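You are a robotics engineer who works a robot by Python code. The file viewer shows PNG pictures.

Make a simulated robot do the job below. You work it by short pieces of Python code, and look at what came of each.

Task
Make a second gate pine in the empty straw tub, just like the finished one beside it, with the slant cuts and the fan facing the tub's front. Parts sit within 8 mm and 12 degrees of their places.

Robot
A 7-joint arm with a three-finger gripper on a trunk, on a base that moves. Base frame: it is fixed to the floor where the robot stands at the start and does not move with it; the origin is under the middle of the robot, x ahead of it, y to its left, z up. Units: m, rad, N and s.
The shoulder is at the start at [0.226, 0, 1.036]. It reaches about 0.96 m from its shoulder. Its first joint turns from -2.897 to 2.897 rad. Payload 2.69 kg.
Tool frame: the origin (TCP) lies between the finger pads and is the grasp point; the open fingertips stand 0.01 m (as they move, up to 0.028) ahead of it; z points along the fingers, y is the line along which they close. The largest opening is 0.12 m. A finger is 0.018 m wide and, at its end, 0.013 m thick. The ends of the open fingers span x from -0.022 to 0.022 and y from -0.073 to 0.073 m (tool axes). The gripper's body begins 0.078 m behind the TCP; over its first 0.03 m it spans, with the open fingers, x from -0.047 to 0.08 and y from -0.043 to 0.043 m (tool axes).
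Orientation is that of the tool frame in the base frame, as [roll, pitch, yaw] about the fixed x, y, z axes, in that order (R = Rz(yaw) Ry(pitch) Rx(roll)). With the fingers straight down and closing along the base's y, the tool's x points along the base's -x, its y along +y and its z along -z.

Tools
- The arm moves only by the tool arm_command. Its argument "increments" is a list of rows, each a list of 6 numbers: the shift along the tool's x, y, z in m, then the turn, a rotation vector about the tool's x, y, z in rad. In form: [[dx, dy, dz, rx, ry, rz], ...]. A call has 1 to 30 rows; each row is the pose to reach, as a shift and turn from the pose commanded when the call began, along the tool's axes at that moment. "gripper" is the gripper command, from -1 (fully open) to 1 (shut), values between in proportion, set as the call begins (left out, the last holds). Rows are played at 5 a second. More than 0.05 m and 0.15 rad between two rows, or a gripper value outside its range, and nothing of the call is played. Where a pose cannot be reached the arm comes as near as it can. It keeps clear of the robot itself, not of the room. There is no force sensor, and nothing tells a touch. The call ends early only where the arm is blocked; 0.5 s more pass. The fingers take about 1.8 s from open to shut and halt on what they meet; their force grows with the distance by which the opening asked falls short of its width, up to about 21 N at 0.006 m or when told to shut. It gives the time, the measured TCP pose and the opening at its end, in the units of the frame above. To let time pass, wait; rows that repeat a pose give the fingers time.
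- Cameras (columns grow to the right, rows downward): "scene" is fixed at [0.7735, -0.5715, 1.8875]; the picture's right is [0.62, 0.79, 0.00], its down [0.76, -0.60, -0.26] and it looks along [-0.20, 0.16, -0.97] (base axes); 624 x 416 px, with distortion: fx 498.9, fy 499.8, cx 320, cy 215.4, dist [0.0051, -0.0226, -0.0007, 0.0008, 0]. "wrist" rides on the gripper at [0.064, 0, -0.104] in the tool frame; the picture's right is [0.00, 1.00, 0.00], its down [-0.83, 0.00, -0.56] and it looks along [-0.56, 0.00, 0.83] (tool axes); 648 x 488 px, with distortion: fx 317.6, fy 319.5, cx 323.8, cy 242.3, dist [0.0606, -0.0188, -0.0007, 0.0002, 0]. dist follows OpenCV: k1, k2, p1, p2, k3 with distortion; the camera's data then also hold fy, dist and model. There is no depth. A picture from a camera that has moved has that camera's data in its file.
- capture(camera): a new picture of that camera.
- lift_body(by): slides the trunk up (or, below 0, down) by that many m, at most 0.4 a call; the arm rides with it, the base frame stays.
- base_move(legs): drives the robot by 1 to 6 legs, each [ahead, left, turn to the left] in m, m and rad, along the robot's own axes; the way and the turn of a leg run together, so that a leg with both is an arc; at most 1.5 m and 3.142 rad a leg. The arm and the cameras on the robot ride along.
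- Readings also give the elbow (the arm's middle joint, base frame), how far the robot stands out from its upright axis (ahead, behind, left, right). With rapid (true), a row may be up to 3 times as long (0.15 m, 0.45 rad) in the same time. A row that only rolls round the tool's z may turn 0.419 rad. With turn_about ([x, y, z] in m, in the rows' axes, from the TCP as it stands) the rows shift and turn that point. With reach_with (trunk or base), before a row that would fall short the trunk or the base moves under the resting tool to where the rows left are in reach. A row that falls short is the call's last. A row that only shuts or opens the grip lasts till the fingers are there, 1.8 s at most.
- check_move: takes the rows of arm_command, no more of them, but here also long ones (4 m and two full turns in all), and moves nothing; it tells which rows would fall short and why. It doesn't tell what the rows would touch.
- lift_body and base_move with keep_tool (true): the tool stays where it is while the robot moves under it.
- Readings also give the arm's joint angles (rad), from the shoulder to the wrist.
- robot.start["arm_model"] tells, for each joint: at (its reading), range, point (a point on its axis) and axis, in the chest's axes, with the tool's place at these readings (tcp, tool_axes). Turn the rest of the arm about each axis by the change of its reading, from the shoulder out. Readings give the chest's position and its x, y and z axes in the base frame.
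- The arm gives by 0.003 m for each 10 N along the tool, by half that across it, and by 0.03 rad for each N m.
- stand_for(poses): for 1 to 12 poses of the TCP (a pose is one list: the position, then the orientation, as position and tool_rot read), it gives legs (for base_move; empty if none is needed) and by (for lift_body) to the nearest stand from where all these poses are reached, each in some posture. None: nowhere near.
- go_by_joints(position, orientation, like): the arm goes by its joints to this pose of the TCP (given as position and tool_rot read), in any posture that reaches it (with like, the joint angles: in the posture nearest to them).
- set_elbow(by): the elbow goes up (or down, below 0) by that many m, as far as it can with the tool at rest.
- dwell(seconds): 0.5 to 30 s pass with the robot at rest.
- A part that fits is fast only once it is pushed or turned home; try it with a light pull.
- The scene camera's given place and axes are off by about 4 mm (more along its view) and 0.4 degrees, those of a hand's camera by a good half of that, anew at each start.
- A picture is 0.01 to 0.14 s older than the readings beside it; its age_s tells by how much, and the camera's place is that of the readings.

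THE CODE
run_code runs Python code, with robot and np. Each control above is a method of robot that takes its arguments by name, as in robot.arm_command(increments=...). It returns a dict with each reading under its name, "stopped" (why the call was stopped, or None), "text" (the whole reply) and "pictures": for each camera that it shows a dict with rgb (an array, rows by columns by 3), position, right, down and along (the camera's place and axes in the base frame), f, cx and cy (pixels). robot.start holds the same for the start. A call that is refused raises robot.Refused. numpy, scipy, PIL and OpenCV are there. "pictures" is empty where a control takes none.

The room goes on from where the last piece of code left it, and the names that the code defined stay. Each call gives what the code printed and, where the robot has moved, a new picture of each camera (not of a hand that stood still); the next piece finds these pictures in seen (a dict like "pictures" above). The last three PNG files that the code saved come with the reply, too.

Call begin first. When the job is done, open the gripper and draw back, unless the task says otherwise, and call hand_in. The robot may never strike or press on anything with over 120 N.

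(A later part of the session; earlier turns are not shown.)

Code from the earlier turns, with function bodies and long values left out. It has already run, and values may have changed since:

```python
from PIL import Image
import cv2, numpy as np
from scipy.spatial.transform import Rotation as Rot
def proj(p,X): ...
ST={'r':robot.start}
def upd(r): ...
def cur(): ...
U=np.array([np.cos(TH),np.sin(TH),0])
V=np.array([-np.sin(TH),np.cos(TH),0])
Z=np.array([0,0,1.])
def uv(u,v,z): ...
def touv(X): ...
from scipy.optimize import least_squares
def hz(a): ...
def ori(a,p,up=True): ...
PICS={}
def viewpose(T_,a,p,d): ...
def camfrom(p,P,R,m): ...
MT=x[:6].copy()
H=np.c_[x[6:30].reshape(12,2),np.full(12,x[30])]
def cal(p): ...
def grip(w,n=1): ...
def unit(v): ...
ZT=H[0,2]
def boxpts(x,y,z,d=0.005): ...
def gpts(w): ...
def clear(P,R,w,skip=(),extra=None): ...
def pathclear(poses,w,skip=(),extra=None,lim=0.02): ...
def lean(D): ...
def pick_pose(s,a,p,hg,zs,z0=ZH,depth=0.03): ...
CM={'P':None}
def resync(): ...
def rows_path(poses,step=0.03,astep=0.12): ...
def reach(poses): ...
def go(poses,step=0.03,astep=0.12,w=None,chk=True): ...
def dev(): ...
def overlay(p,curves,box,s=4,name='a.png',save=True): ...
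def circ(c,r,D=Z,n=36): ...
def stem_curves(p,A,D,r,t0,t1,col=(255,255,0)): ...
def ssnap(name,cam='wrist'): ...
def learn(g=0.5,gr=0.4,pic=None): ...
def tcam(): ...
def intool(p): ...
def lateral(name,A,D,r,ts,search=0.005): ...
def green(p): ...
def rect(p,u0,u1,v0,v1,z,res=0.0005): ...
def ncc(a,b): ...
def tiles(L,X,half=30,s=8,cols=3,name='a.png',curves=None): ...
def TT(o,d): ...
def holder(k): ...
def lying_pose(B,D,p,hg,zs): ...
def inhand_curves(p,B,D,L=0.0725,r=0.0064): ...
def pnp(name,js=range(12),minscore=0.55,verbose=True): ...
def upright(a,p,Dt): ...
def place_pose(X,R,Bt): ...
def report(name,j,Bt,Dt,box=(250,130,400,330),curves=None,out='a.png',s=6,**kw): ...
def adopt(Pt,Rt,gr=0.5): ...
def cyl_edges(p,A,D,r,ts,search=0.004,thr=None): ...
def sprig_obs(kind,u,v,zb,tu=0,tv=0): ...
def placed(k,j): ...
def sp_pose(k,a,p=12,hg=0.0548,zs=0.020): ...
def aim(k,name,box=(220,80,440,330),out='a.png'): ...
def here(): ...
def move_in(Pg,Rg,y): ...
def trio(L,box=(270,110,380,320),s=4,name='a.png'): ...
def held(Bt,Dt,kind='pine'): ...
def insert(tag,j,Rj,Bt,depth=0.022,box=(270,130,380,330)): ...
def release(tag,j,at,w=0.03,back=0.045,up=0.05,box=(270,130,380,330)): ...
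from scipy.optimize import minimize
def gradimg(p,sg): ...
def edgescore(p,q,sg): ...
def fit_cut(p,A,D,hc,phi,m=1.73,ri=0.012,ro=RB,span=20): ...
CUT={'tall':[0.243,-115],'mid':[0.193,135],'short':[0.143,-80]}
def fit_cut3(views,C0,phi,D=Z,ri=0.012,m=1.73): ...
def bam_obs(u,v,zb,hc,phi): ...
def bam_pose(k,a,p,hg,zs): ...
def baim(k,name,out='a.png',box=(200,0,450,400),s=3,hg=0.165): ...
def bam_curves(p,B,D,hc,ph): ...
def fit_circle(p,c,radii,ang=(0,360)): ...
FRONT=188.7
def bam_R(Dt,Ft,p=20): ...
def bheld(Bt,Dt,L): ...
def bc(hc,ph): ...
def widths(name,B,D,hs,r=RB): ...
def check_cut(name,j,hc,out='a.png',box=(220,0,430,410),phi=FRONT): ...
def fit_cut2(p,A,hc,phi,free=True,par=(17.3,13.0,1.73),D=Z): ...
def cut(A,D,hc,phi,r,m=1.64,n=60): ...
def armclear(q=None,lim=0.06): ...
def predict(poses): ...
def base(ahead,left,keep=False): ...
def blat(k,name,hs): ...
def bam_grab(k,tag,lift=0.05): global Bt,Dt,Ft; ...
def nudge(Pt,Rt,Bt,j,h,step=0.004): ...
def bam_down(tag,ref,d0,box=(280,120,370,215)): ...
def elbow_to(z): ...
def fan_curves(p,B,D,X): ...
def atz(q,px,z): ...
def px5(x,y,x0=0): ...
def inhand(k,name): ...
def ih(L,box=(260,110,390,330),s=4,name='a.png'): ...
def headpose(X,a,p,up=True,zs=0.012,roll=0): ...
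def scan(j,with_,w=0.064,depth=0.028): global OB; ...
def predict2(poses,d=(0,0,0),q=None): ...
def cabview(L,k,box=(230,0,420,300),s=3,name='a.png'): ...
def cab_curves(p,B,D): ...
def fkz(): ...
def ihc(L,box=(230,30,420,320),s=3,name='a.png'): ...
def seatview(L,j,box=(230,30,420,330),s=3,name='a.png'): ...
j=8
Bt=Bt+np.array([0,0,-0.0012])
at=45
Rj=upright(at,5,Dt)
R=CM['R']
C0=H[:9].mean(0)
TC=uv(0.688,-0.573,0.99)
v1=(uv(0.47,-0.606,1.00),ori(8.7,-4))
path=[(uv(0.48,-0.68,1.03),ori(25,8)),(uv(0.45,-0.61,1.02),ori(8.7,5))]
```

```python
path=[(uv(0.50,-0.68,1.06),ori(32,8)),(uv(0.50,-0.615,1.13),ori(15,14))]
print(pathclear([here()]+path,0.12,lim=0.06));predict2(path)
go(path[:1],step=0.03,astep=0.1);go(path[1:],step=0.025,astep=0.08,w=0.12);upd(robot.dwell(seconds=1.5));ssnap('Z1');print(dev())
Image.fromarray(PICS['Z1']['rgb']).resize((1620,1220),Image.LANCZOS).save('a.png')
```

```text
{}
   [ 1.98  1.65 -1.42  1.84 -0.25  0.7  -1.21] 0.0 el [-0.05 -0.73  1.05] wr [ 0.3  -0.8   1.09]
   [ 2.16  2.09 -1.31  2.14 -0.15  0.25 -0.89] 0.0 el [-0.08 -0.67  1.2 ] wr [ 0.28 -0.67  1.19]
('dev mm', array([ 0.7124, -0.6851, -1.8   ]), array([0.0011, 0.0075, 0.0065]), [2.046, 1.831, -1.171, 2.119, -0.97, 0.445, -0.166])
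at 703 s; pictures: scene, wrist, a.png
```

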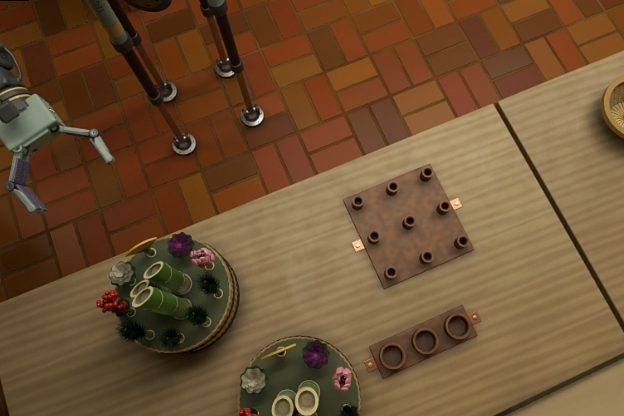

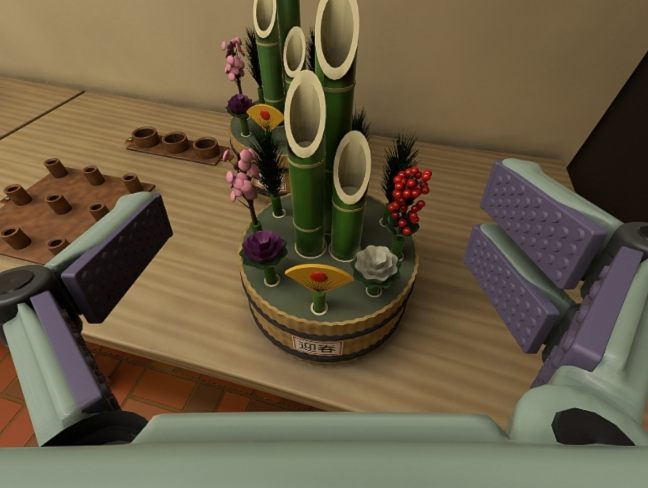

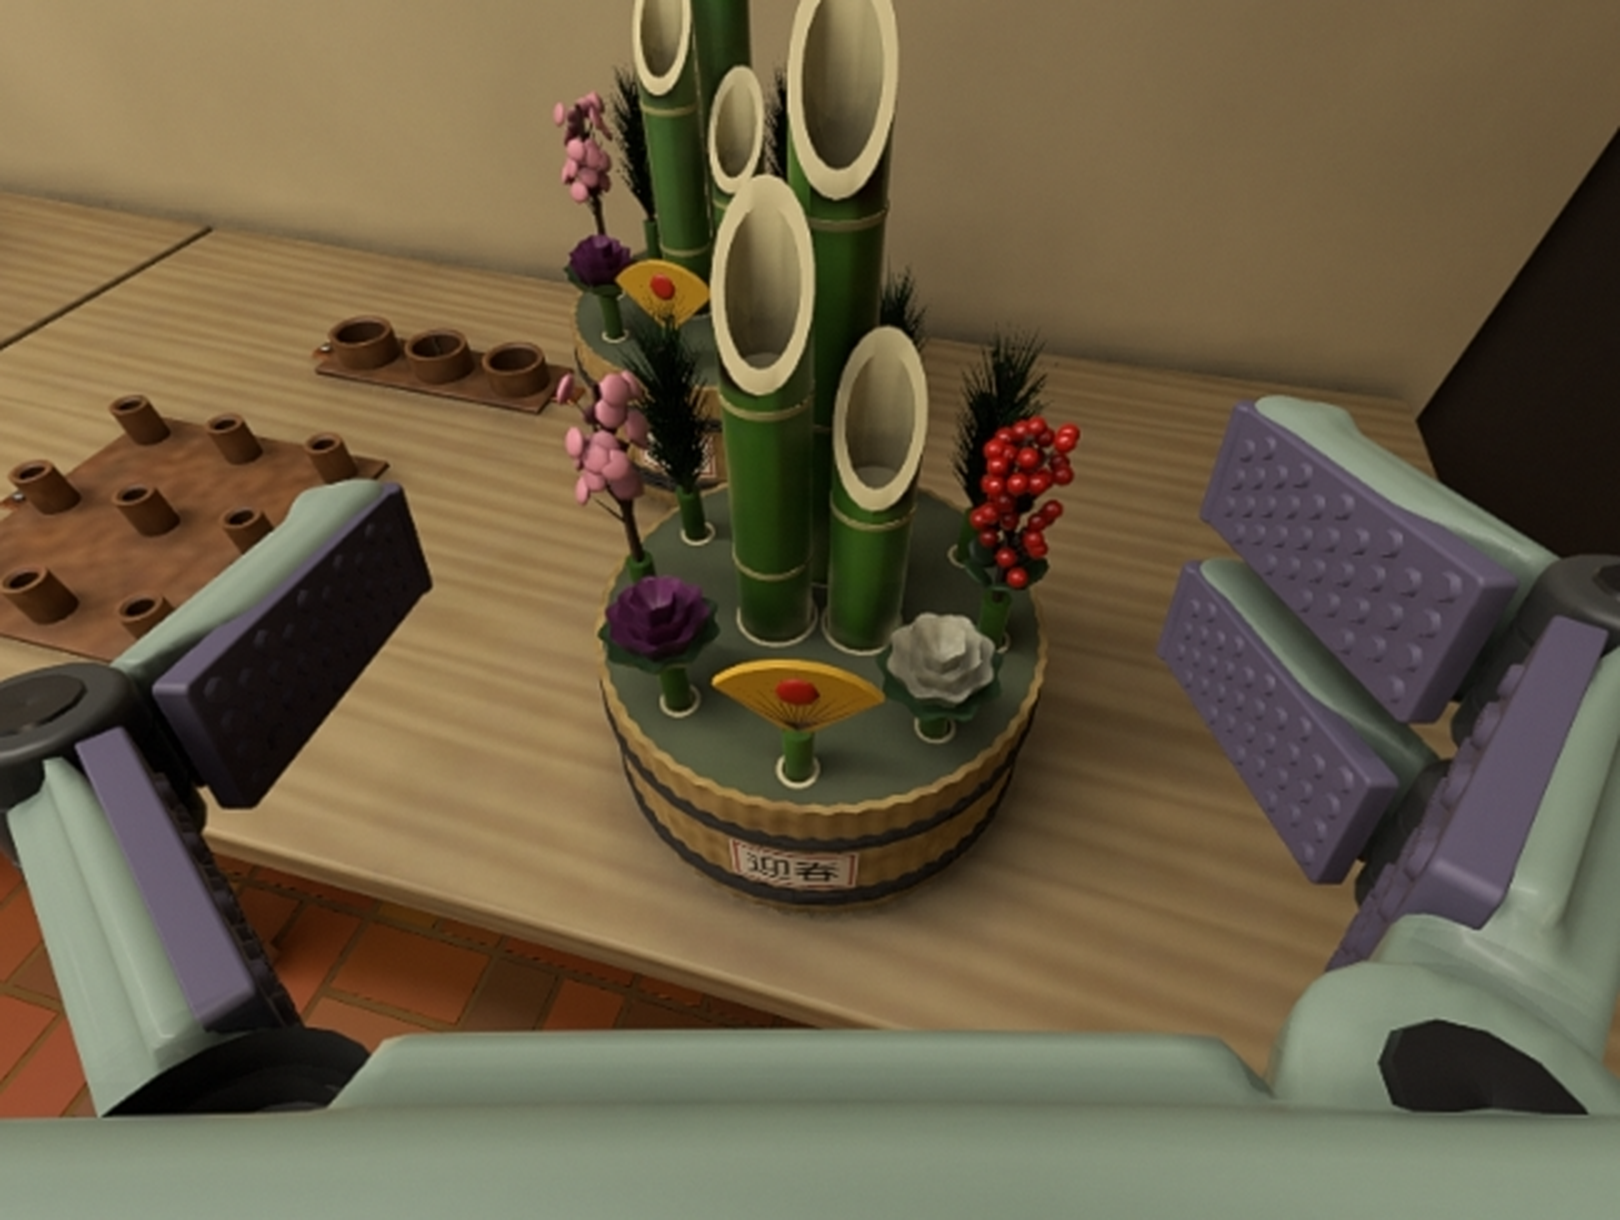

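```python
path=[(uv(0.55,-0.597,1.16),ori(9,42))]
print(pathclear([here()]+path,0.12,lim=0.08));predict2(path)
go(path,step=0.025,astep=0.08);ssnap('Z2');print(dev(),armclear())
Pt,Rt=pnp('Z2');p=camfrom(PICS['Z2'],Pt,Rt,MT)
im=PICS['Z2']['rgb'].astype(float);r_,g_,b_=im[...,0],im[...,1],im[...,2]
def fanfit(p):
    def sc_(x,sg):
        D=unit(Z+U*x[1]+V*x[2]);X=unit(np.cross(D,hz(x[0])));B=H[0]-Z*0.04+Z*x[3]/1000
        c=fan_curves(p,B,D,X);return -sum(edgescore(p,proj(p,cc[0]),sg) for cc in c[:2])
    x=np.array([FRONT,0,0,0.0])
    for sg in (2,1.2,0.7): x=minimize(sc_,x,args=(sg,),method='Nelder-Mead',options=dict(initial_simplex=x+np.vstack([np.zeros(4),np.diag([3,0.02,0.02,1])]))).x
    return x
cv=fan_curves(p,H[0]-Z*0.04,Z,hz(FRONT+90))
for jj in range(1,9): cv+=stem_curves(p,H[jj]-Z*0.04,Z,0.0063,0.04,0.0725)[2:]
overlay(p,cv,(170,20,480,400),4,'a.png');print(CUT)
```

```text
{}
   [ 1.75  2.14 -1.14  1.76 -0.99  0.99  0.12] 0.0 el [ 0.04 -0.68  1.21] wr [ 0.38 -0.62  1.32]
('dev mm', array([ 0.7367, -1.7611, -0.2   ]), array([0.0022, 0.0046, 0.0056]), [1.515, 1.794, -0.892, 1.758, -1.396, 1.363, 0.267]) {}
no rings
{'tall': [0.243, -115], 'mid': [0.193, 135], 'short': [0.143, -80]}
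at 706 s; pictures: scene, wrist, a.png
```

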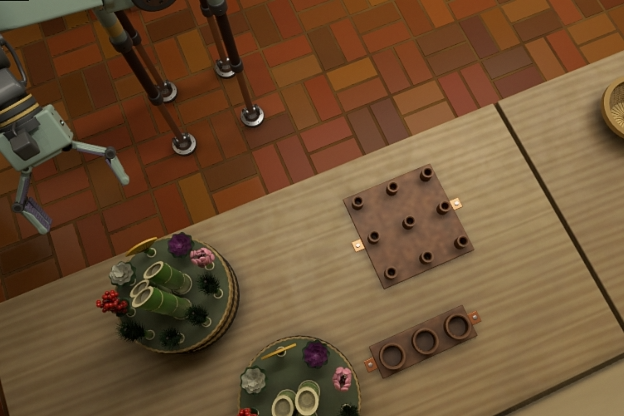

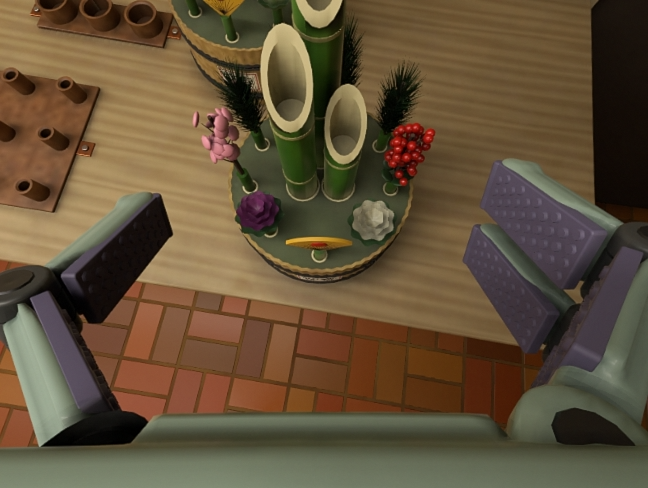

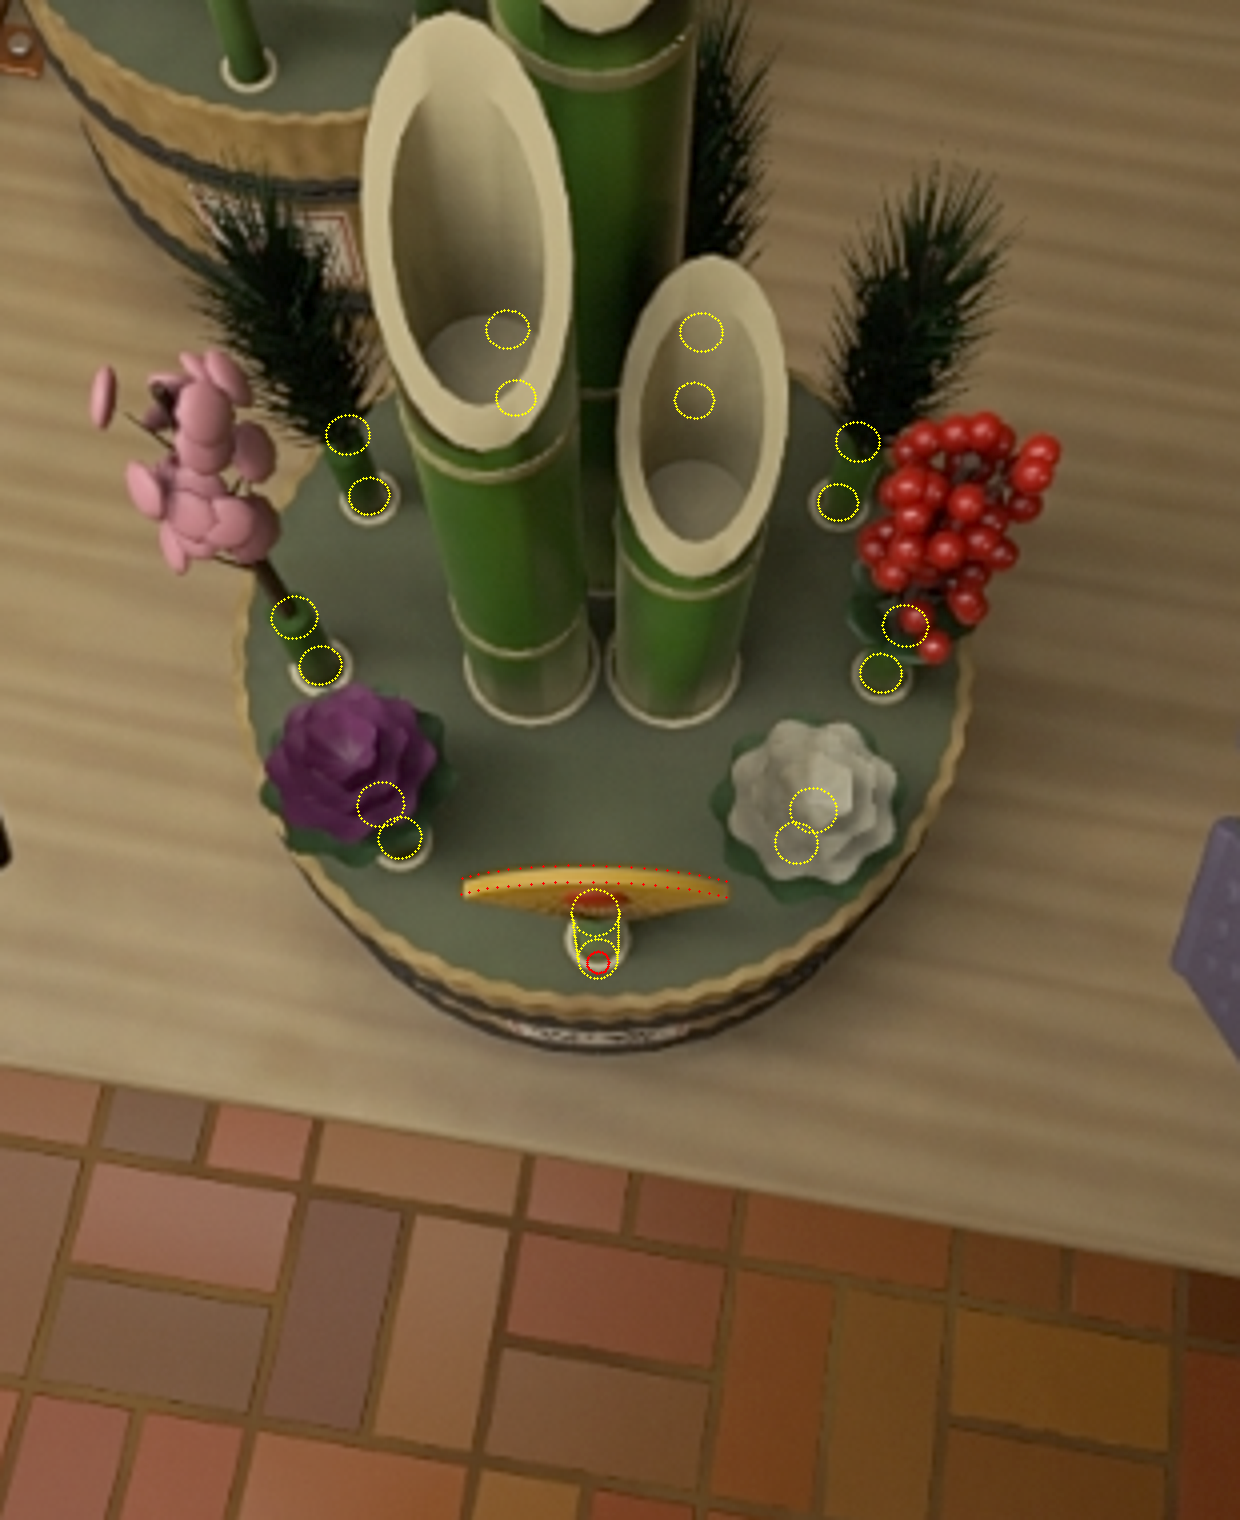

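```python
print('fan',fanfit(p),'front',FRONT)
p1=cal('Z1')
for nm,jj in (('mid',10),('short',11),('tall',9)):
    for q in (p1,p):
        try:
            x,s_=fit_cut2(q,H[jj]-Z*0.04,CUT[nm][0],FRONT,free=False);print(nm,np.round(x[:3],1),round(s_,1))
        except Exception as e: print(nm,e)
path=[(uv(0.47,-0.60,1.16),ori(12,30))]
print(pathclear([here()]+path,0.12,lim=0.08));go(path,step=0.025,astep=0.08)
base(0.0,0.2);upd(robot.dwell(seconds=3));ssnap('Z3');ssnap('Z4','scene')
Image.fromarray(PICS['Z3']['rgb']).resize((1620,1220),Image.LANCZOS).save('a.png')
a0=robot.start['pictures']['scene']['rgb'];Image.fromarray(np.vstack([a0[140:],PICS['Z4']['rgb'][140:]])).resize((1560,1380),Image.LANCZOS).save('b.png')
```

```text
fan [188.94     0.0362   0.0169 -18.2368] front 188.7
mid [197.1  -2.3  -3.5] 8.7
mid [229.7  -2.   -1.1] 9.4
short [184.3  -0.2  -2.2] 8.6
short [204.8   0.4  -6.9] 10.2
tall [183.8  -1.8  -8.4] 8.5
tall [174.5   5.9  -6.6] 3.6
{}
base [-0.1851 -0.1915  0.    ] -0.225 tcp [ 0.4657 -0.3981  1.1597] [1.728, 1.585, -0.747, 2.042, -1.386, 1.265, 0.248] [ 0.0229 -0.5463  1.0328]
at 714 s; pictures: scene, wrist, a.png, b.png
```

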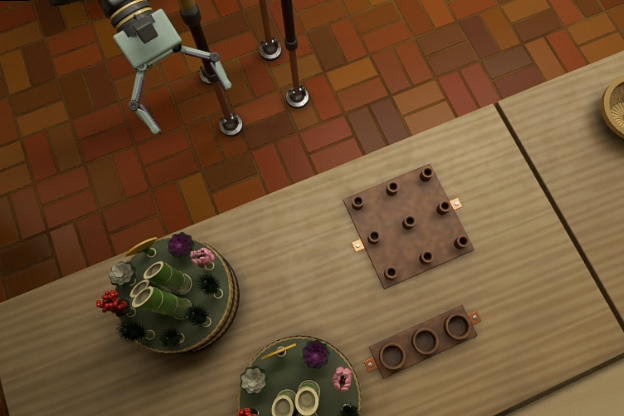

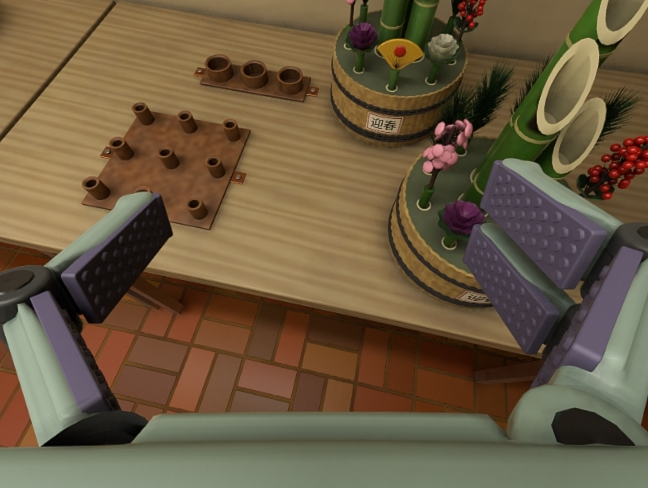

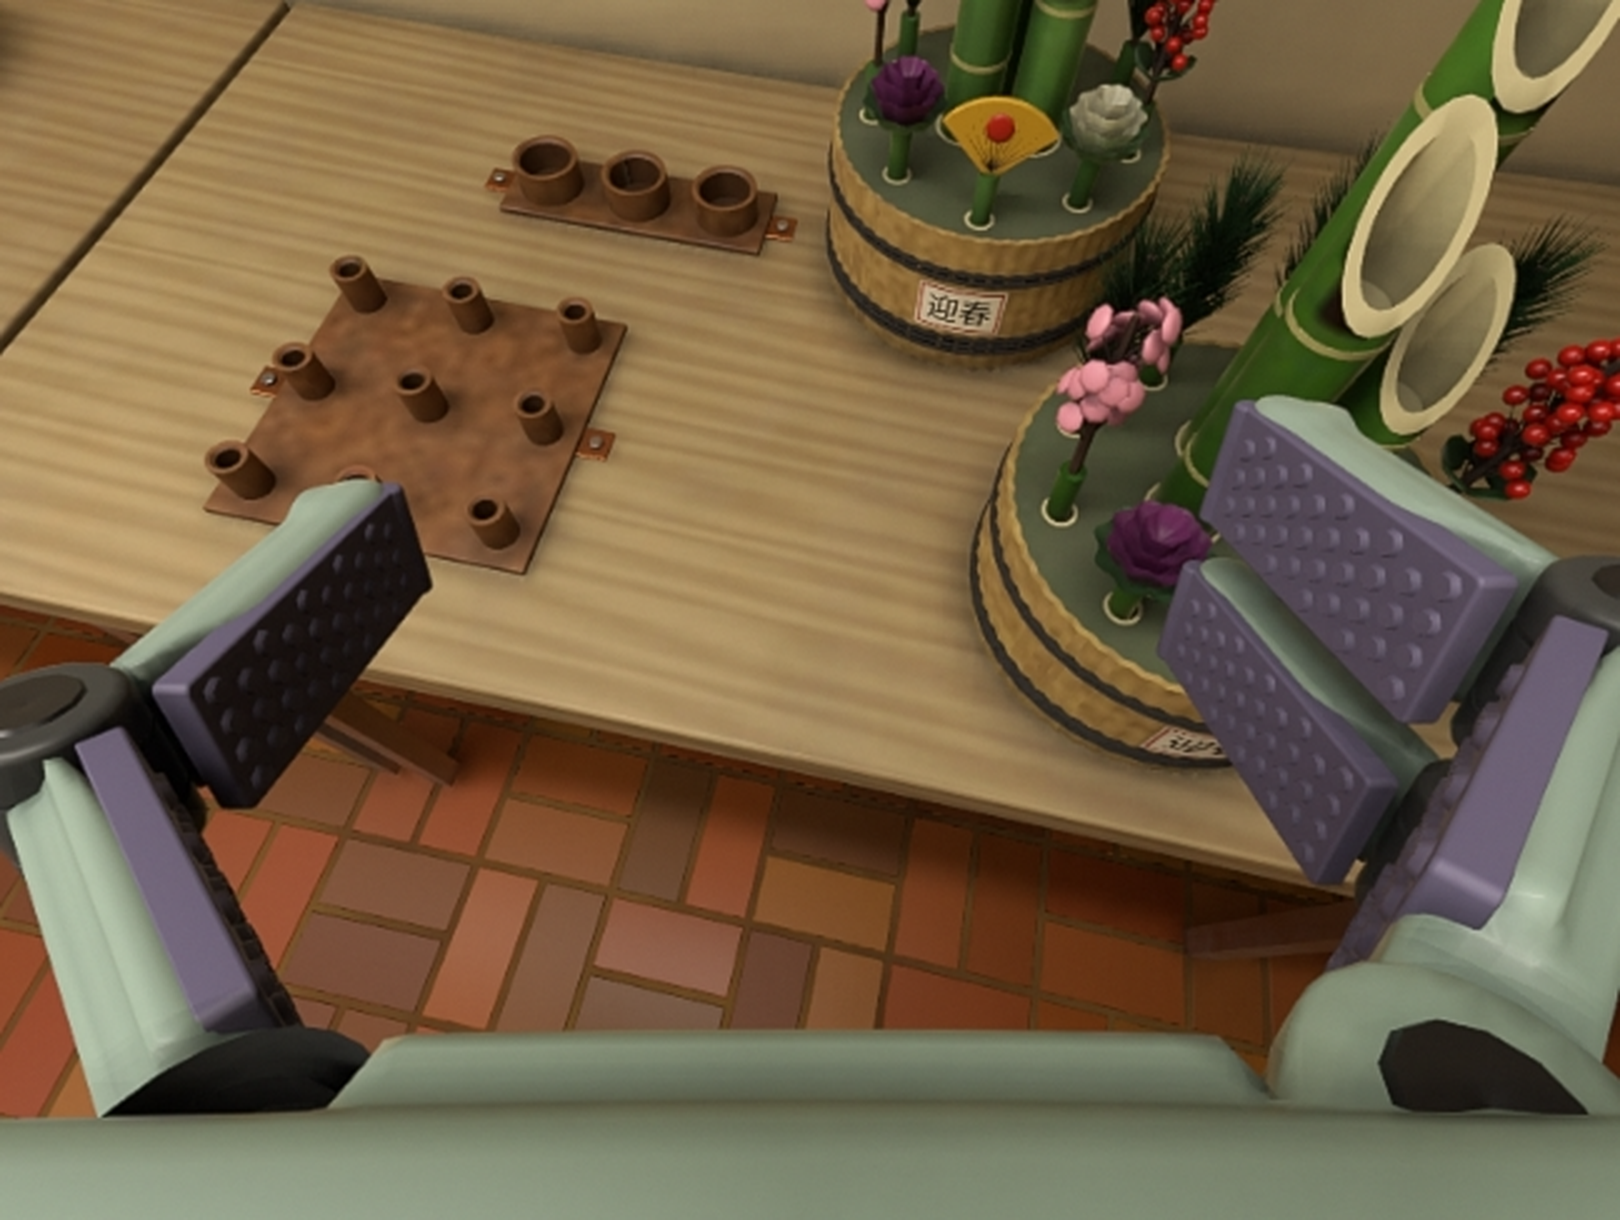

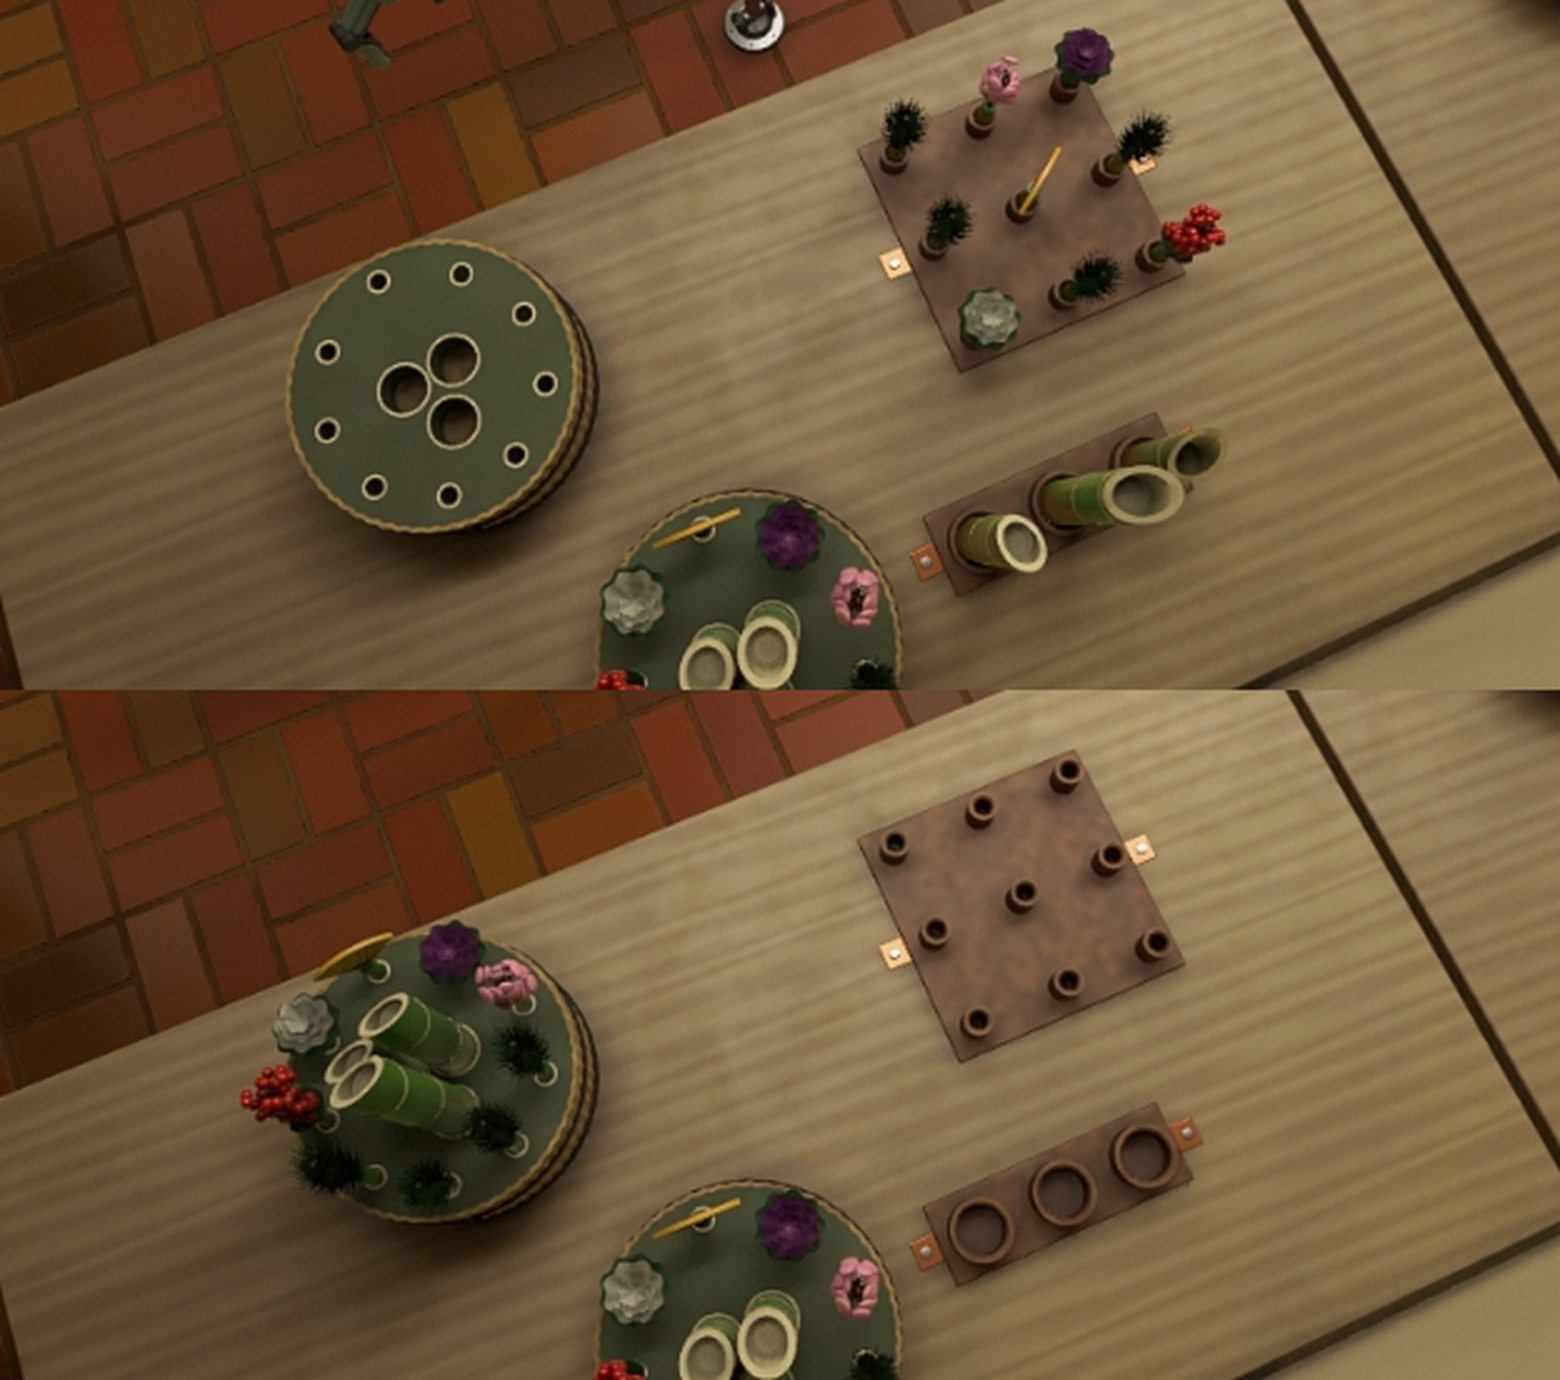

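```python
res={}
for nm,jj in (('tall',9),('mid',10),('short',11)):
    for qn,q in (('Z1',p1),('Z2',p),('Z3',cal('Z3')),('W12',cal('W12')),('scene',PICS['Z4'])):
        if nm=='tall' and qn in('Z2','Z3','W12'): continue
        A=H[jj]-Z*0.04
        hs=np.arange(CUT[nm][0]-0.02,CUT[nm][0]+0.045,0.002)
        def s0(h): return max(sum(edgescore(q,proj(q,cut(A,Z,h,FRONT,r/1000,1.73,120))+[dx,0],1.5) for r in (17.3,13.0)) for dx in (-4,-2,0,2,4))
        try:
            h=max(hs,key=s0);x,s_=fit_cut2(q,A,h,FRONT,free=False);res[nm,qn]=(h,x);print(nm,qn,round(h,3),np.round(x[:3],1),round(s_,1))
        except Exception as e: print(nm,qn,'err',e)
cv=[]
for nm,jj in (('tall',9),('mid',10),('short',11)):
    h=res[nm,'Z1'][0];cv+=[(cut(H[jj]-Z*0.04,Z,h,FRONT,r,1.73,60),(255,0,0)) for r in (0.0173,0.013)]
cv+=fan_curves(p1,H[0]-Z*0.04,Z,hz(FRONT+90))[:2]
overlay(p1,cv,(230,0,430,330),4,'a.png')
o=[]
for n,box in (('Wi5',(130,20,290,220)),('Ui5',(360,20,520,220))):
    q=cal(n);o.append(overlay(q,fan_curves(q,H[0]-Z*0.04,Z,hz(FRONT+90))[:6],box,4,save=False))
Image.fromarray(np.hstack(o)).save('b.png')
```

```text
tall Z1 0.259 [191.   -0.    0.2] 12.1
tall scene 0.243 [185.2  -2.8  -0.3] 14.0
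mid Z1 0.209 [189.5  -0.4   0.8] 15.7
mid Z2 0.209 [190.6  -0.7   0.3] 13.3
mid Z3 0.209 [187.3   0.6   0.4] 14.8
mid W12 0.209 [191.4  -1.1  -1. ] 10.2
mid scene 0.201 [179.   -0.4  -0.2] 13.4
short Z1 0.159 [189.5   1.    0.8] 14.5
short Z2 0.159 [188.2   1.1   0.3] 12.6
short Z3 0.159 [187.7   2.1   0.6] 13.3
short W12 0.159 [190.2   0.8   0.3] 14.5
short scene 0.165 [190.9   5.3   8.1] 12.4
at 714 s; pictures: a.png, b.png
```

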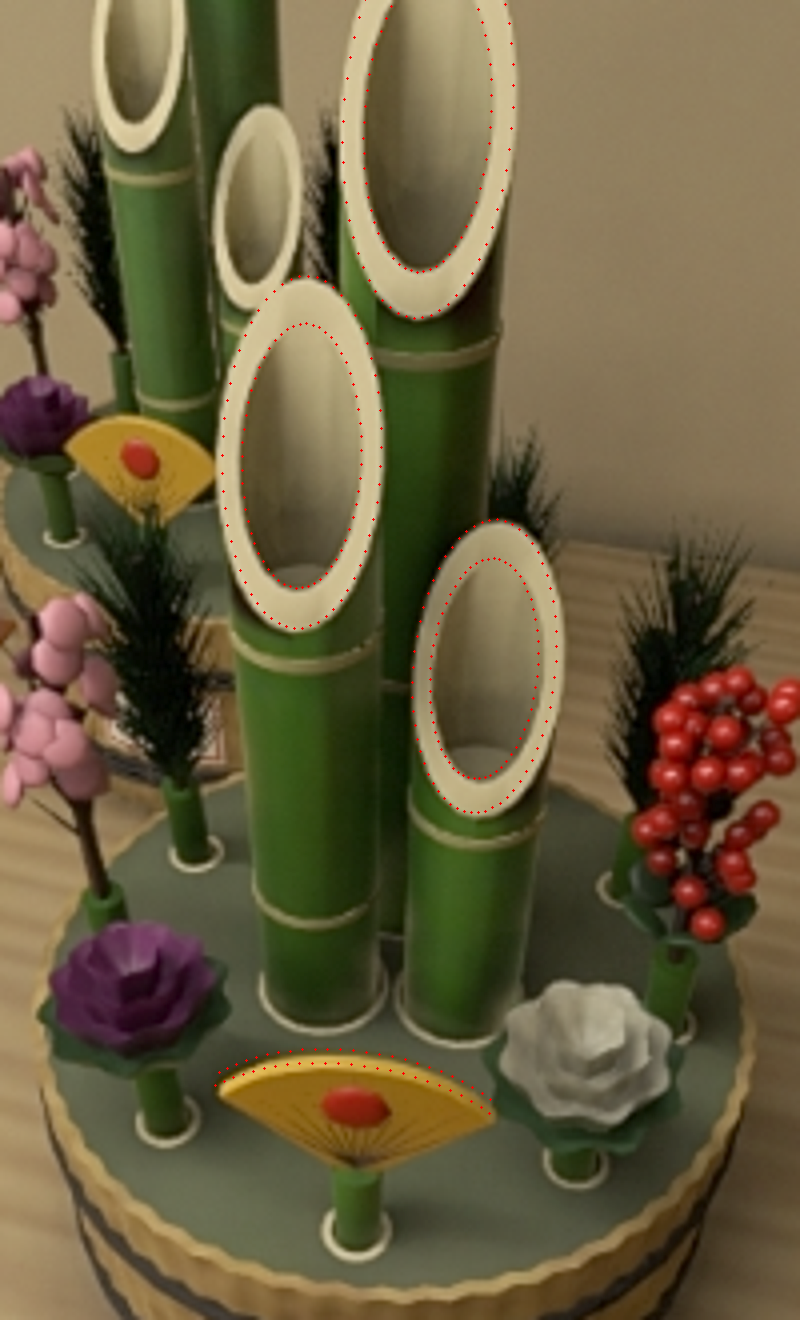

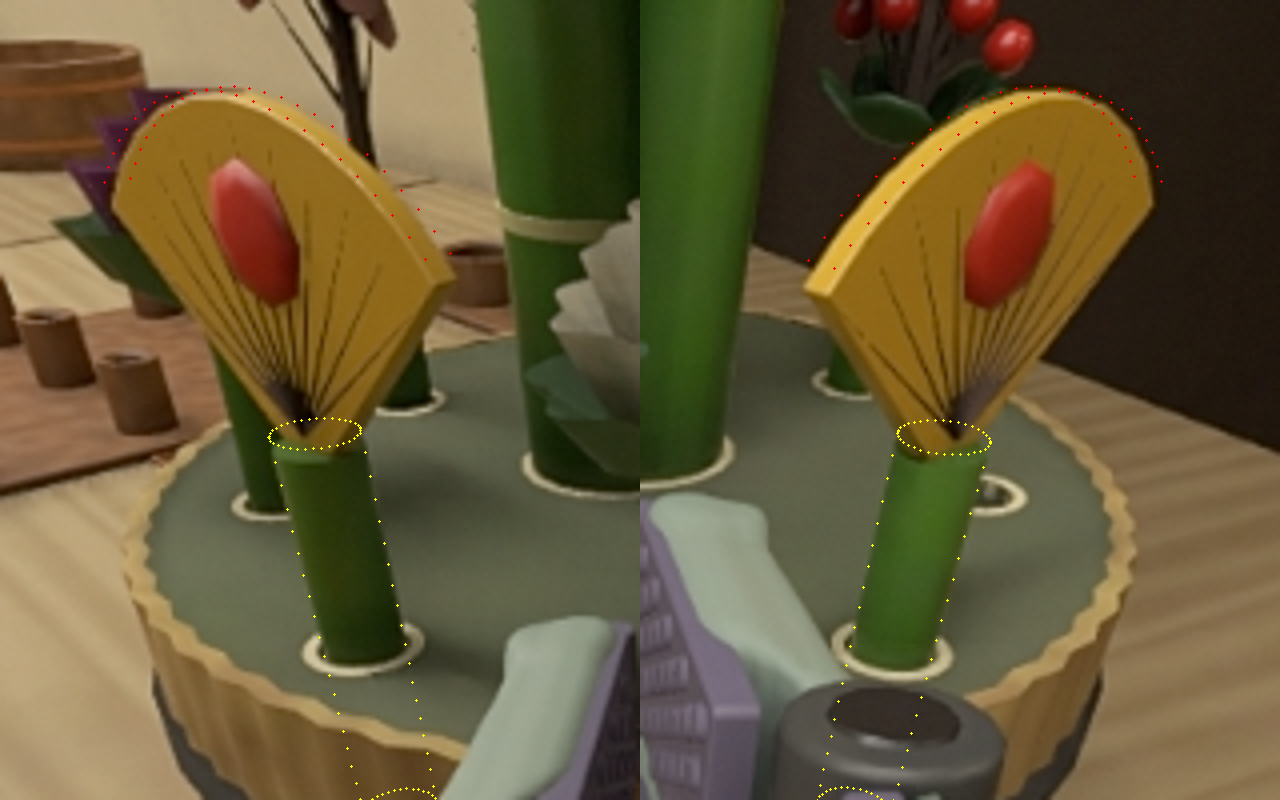

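```python
q3=cal('Z3');obs=np.array([[392,88],[359,70.5],[431,81.5]]);idx=[0,1,8]
def tf(x,X): 
    Rz=Rot.from_rotvec(Z*x[2]).as_matrix();return (X-C0)@Rz.T+uv(x[0],x[1],ZT)
s=least_squares(lambda x:(proj(q3,tf(x,H[idx]))-obs).ravel(),[0.955,-0.421,0.0]);print(s.x,np.round(s.fun,1))
HM=tf(s.x,H);fm=FRONT+np.degrees(s.x[2]);o=[]
for n,box in (('Z1',(200,0,340,200)),('G0',(410,0,610,200))):
    q=cal(n);cv=[]
    for nm,jj in (('tall',9),('mid',10),('short',11)):
        cv+=[(cut(HM[jj]-Z*0.04,Z,res[nm,'Z1'][0],fm,r,1.73,40),(255,0,0)) for r in (0.0173,0.013)]
    cv+=fan_curves(q,HM[0]-Z*0.04,Z,hz(fm+90))[:1]
    for jj in (1,8): cv+=cab_curves(q,HM[jj]-Z*0.04,Z)[2:3]
    for jj in (2,3,6,7): cv+=stem_curves(q,HM[jj]-Z*0.04,Z,0.0063,0.04,0.0725)[2:3]
    o.append(overlay(q,cv,box,5,save=False))
Image.fromarray(np.hstack(o)).save('a.png');print(ST['r']['opening'],touv(cur()[0]))
```

```text
[ 0.957  -0.4252 -0.1637] [-0.   0.4 -0.3 -0.3  0.3 -0.2]
0.1198 [ 0.4657 -0.3977  1.1598]
at 714 s; pictures: a.png
```

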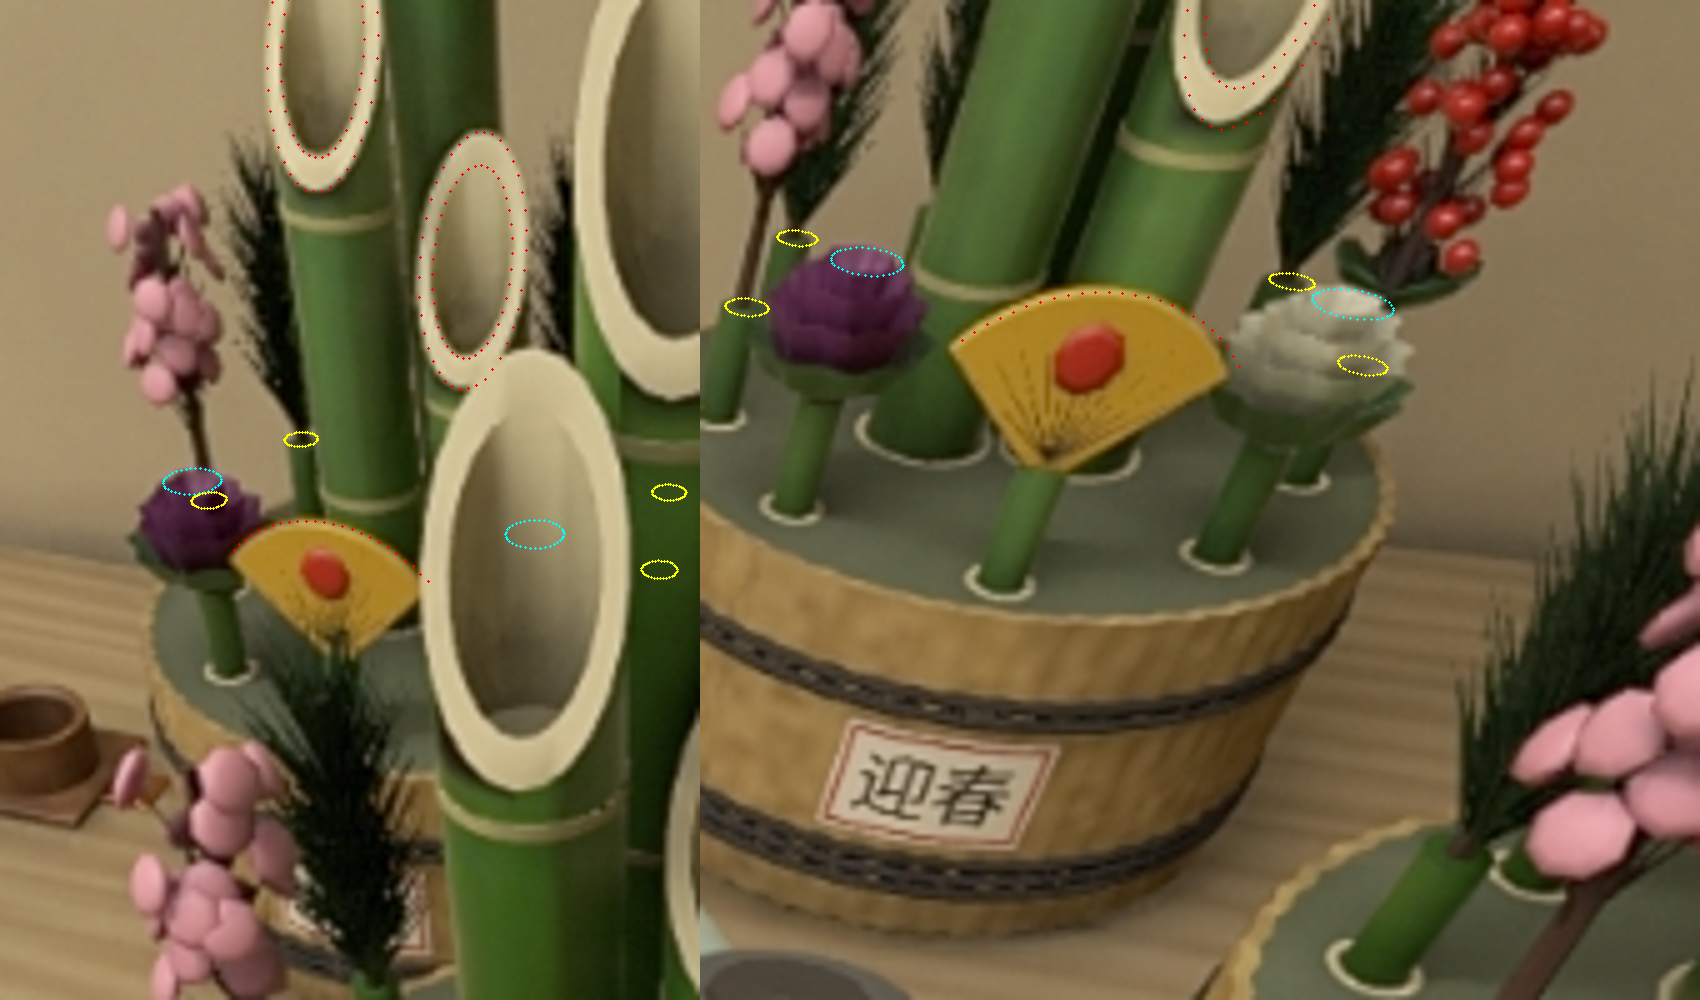

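Request:
hand_in()

```text
Handed in.
```

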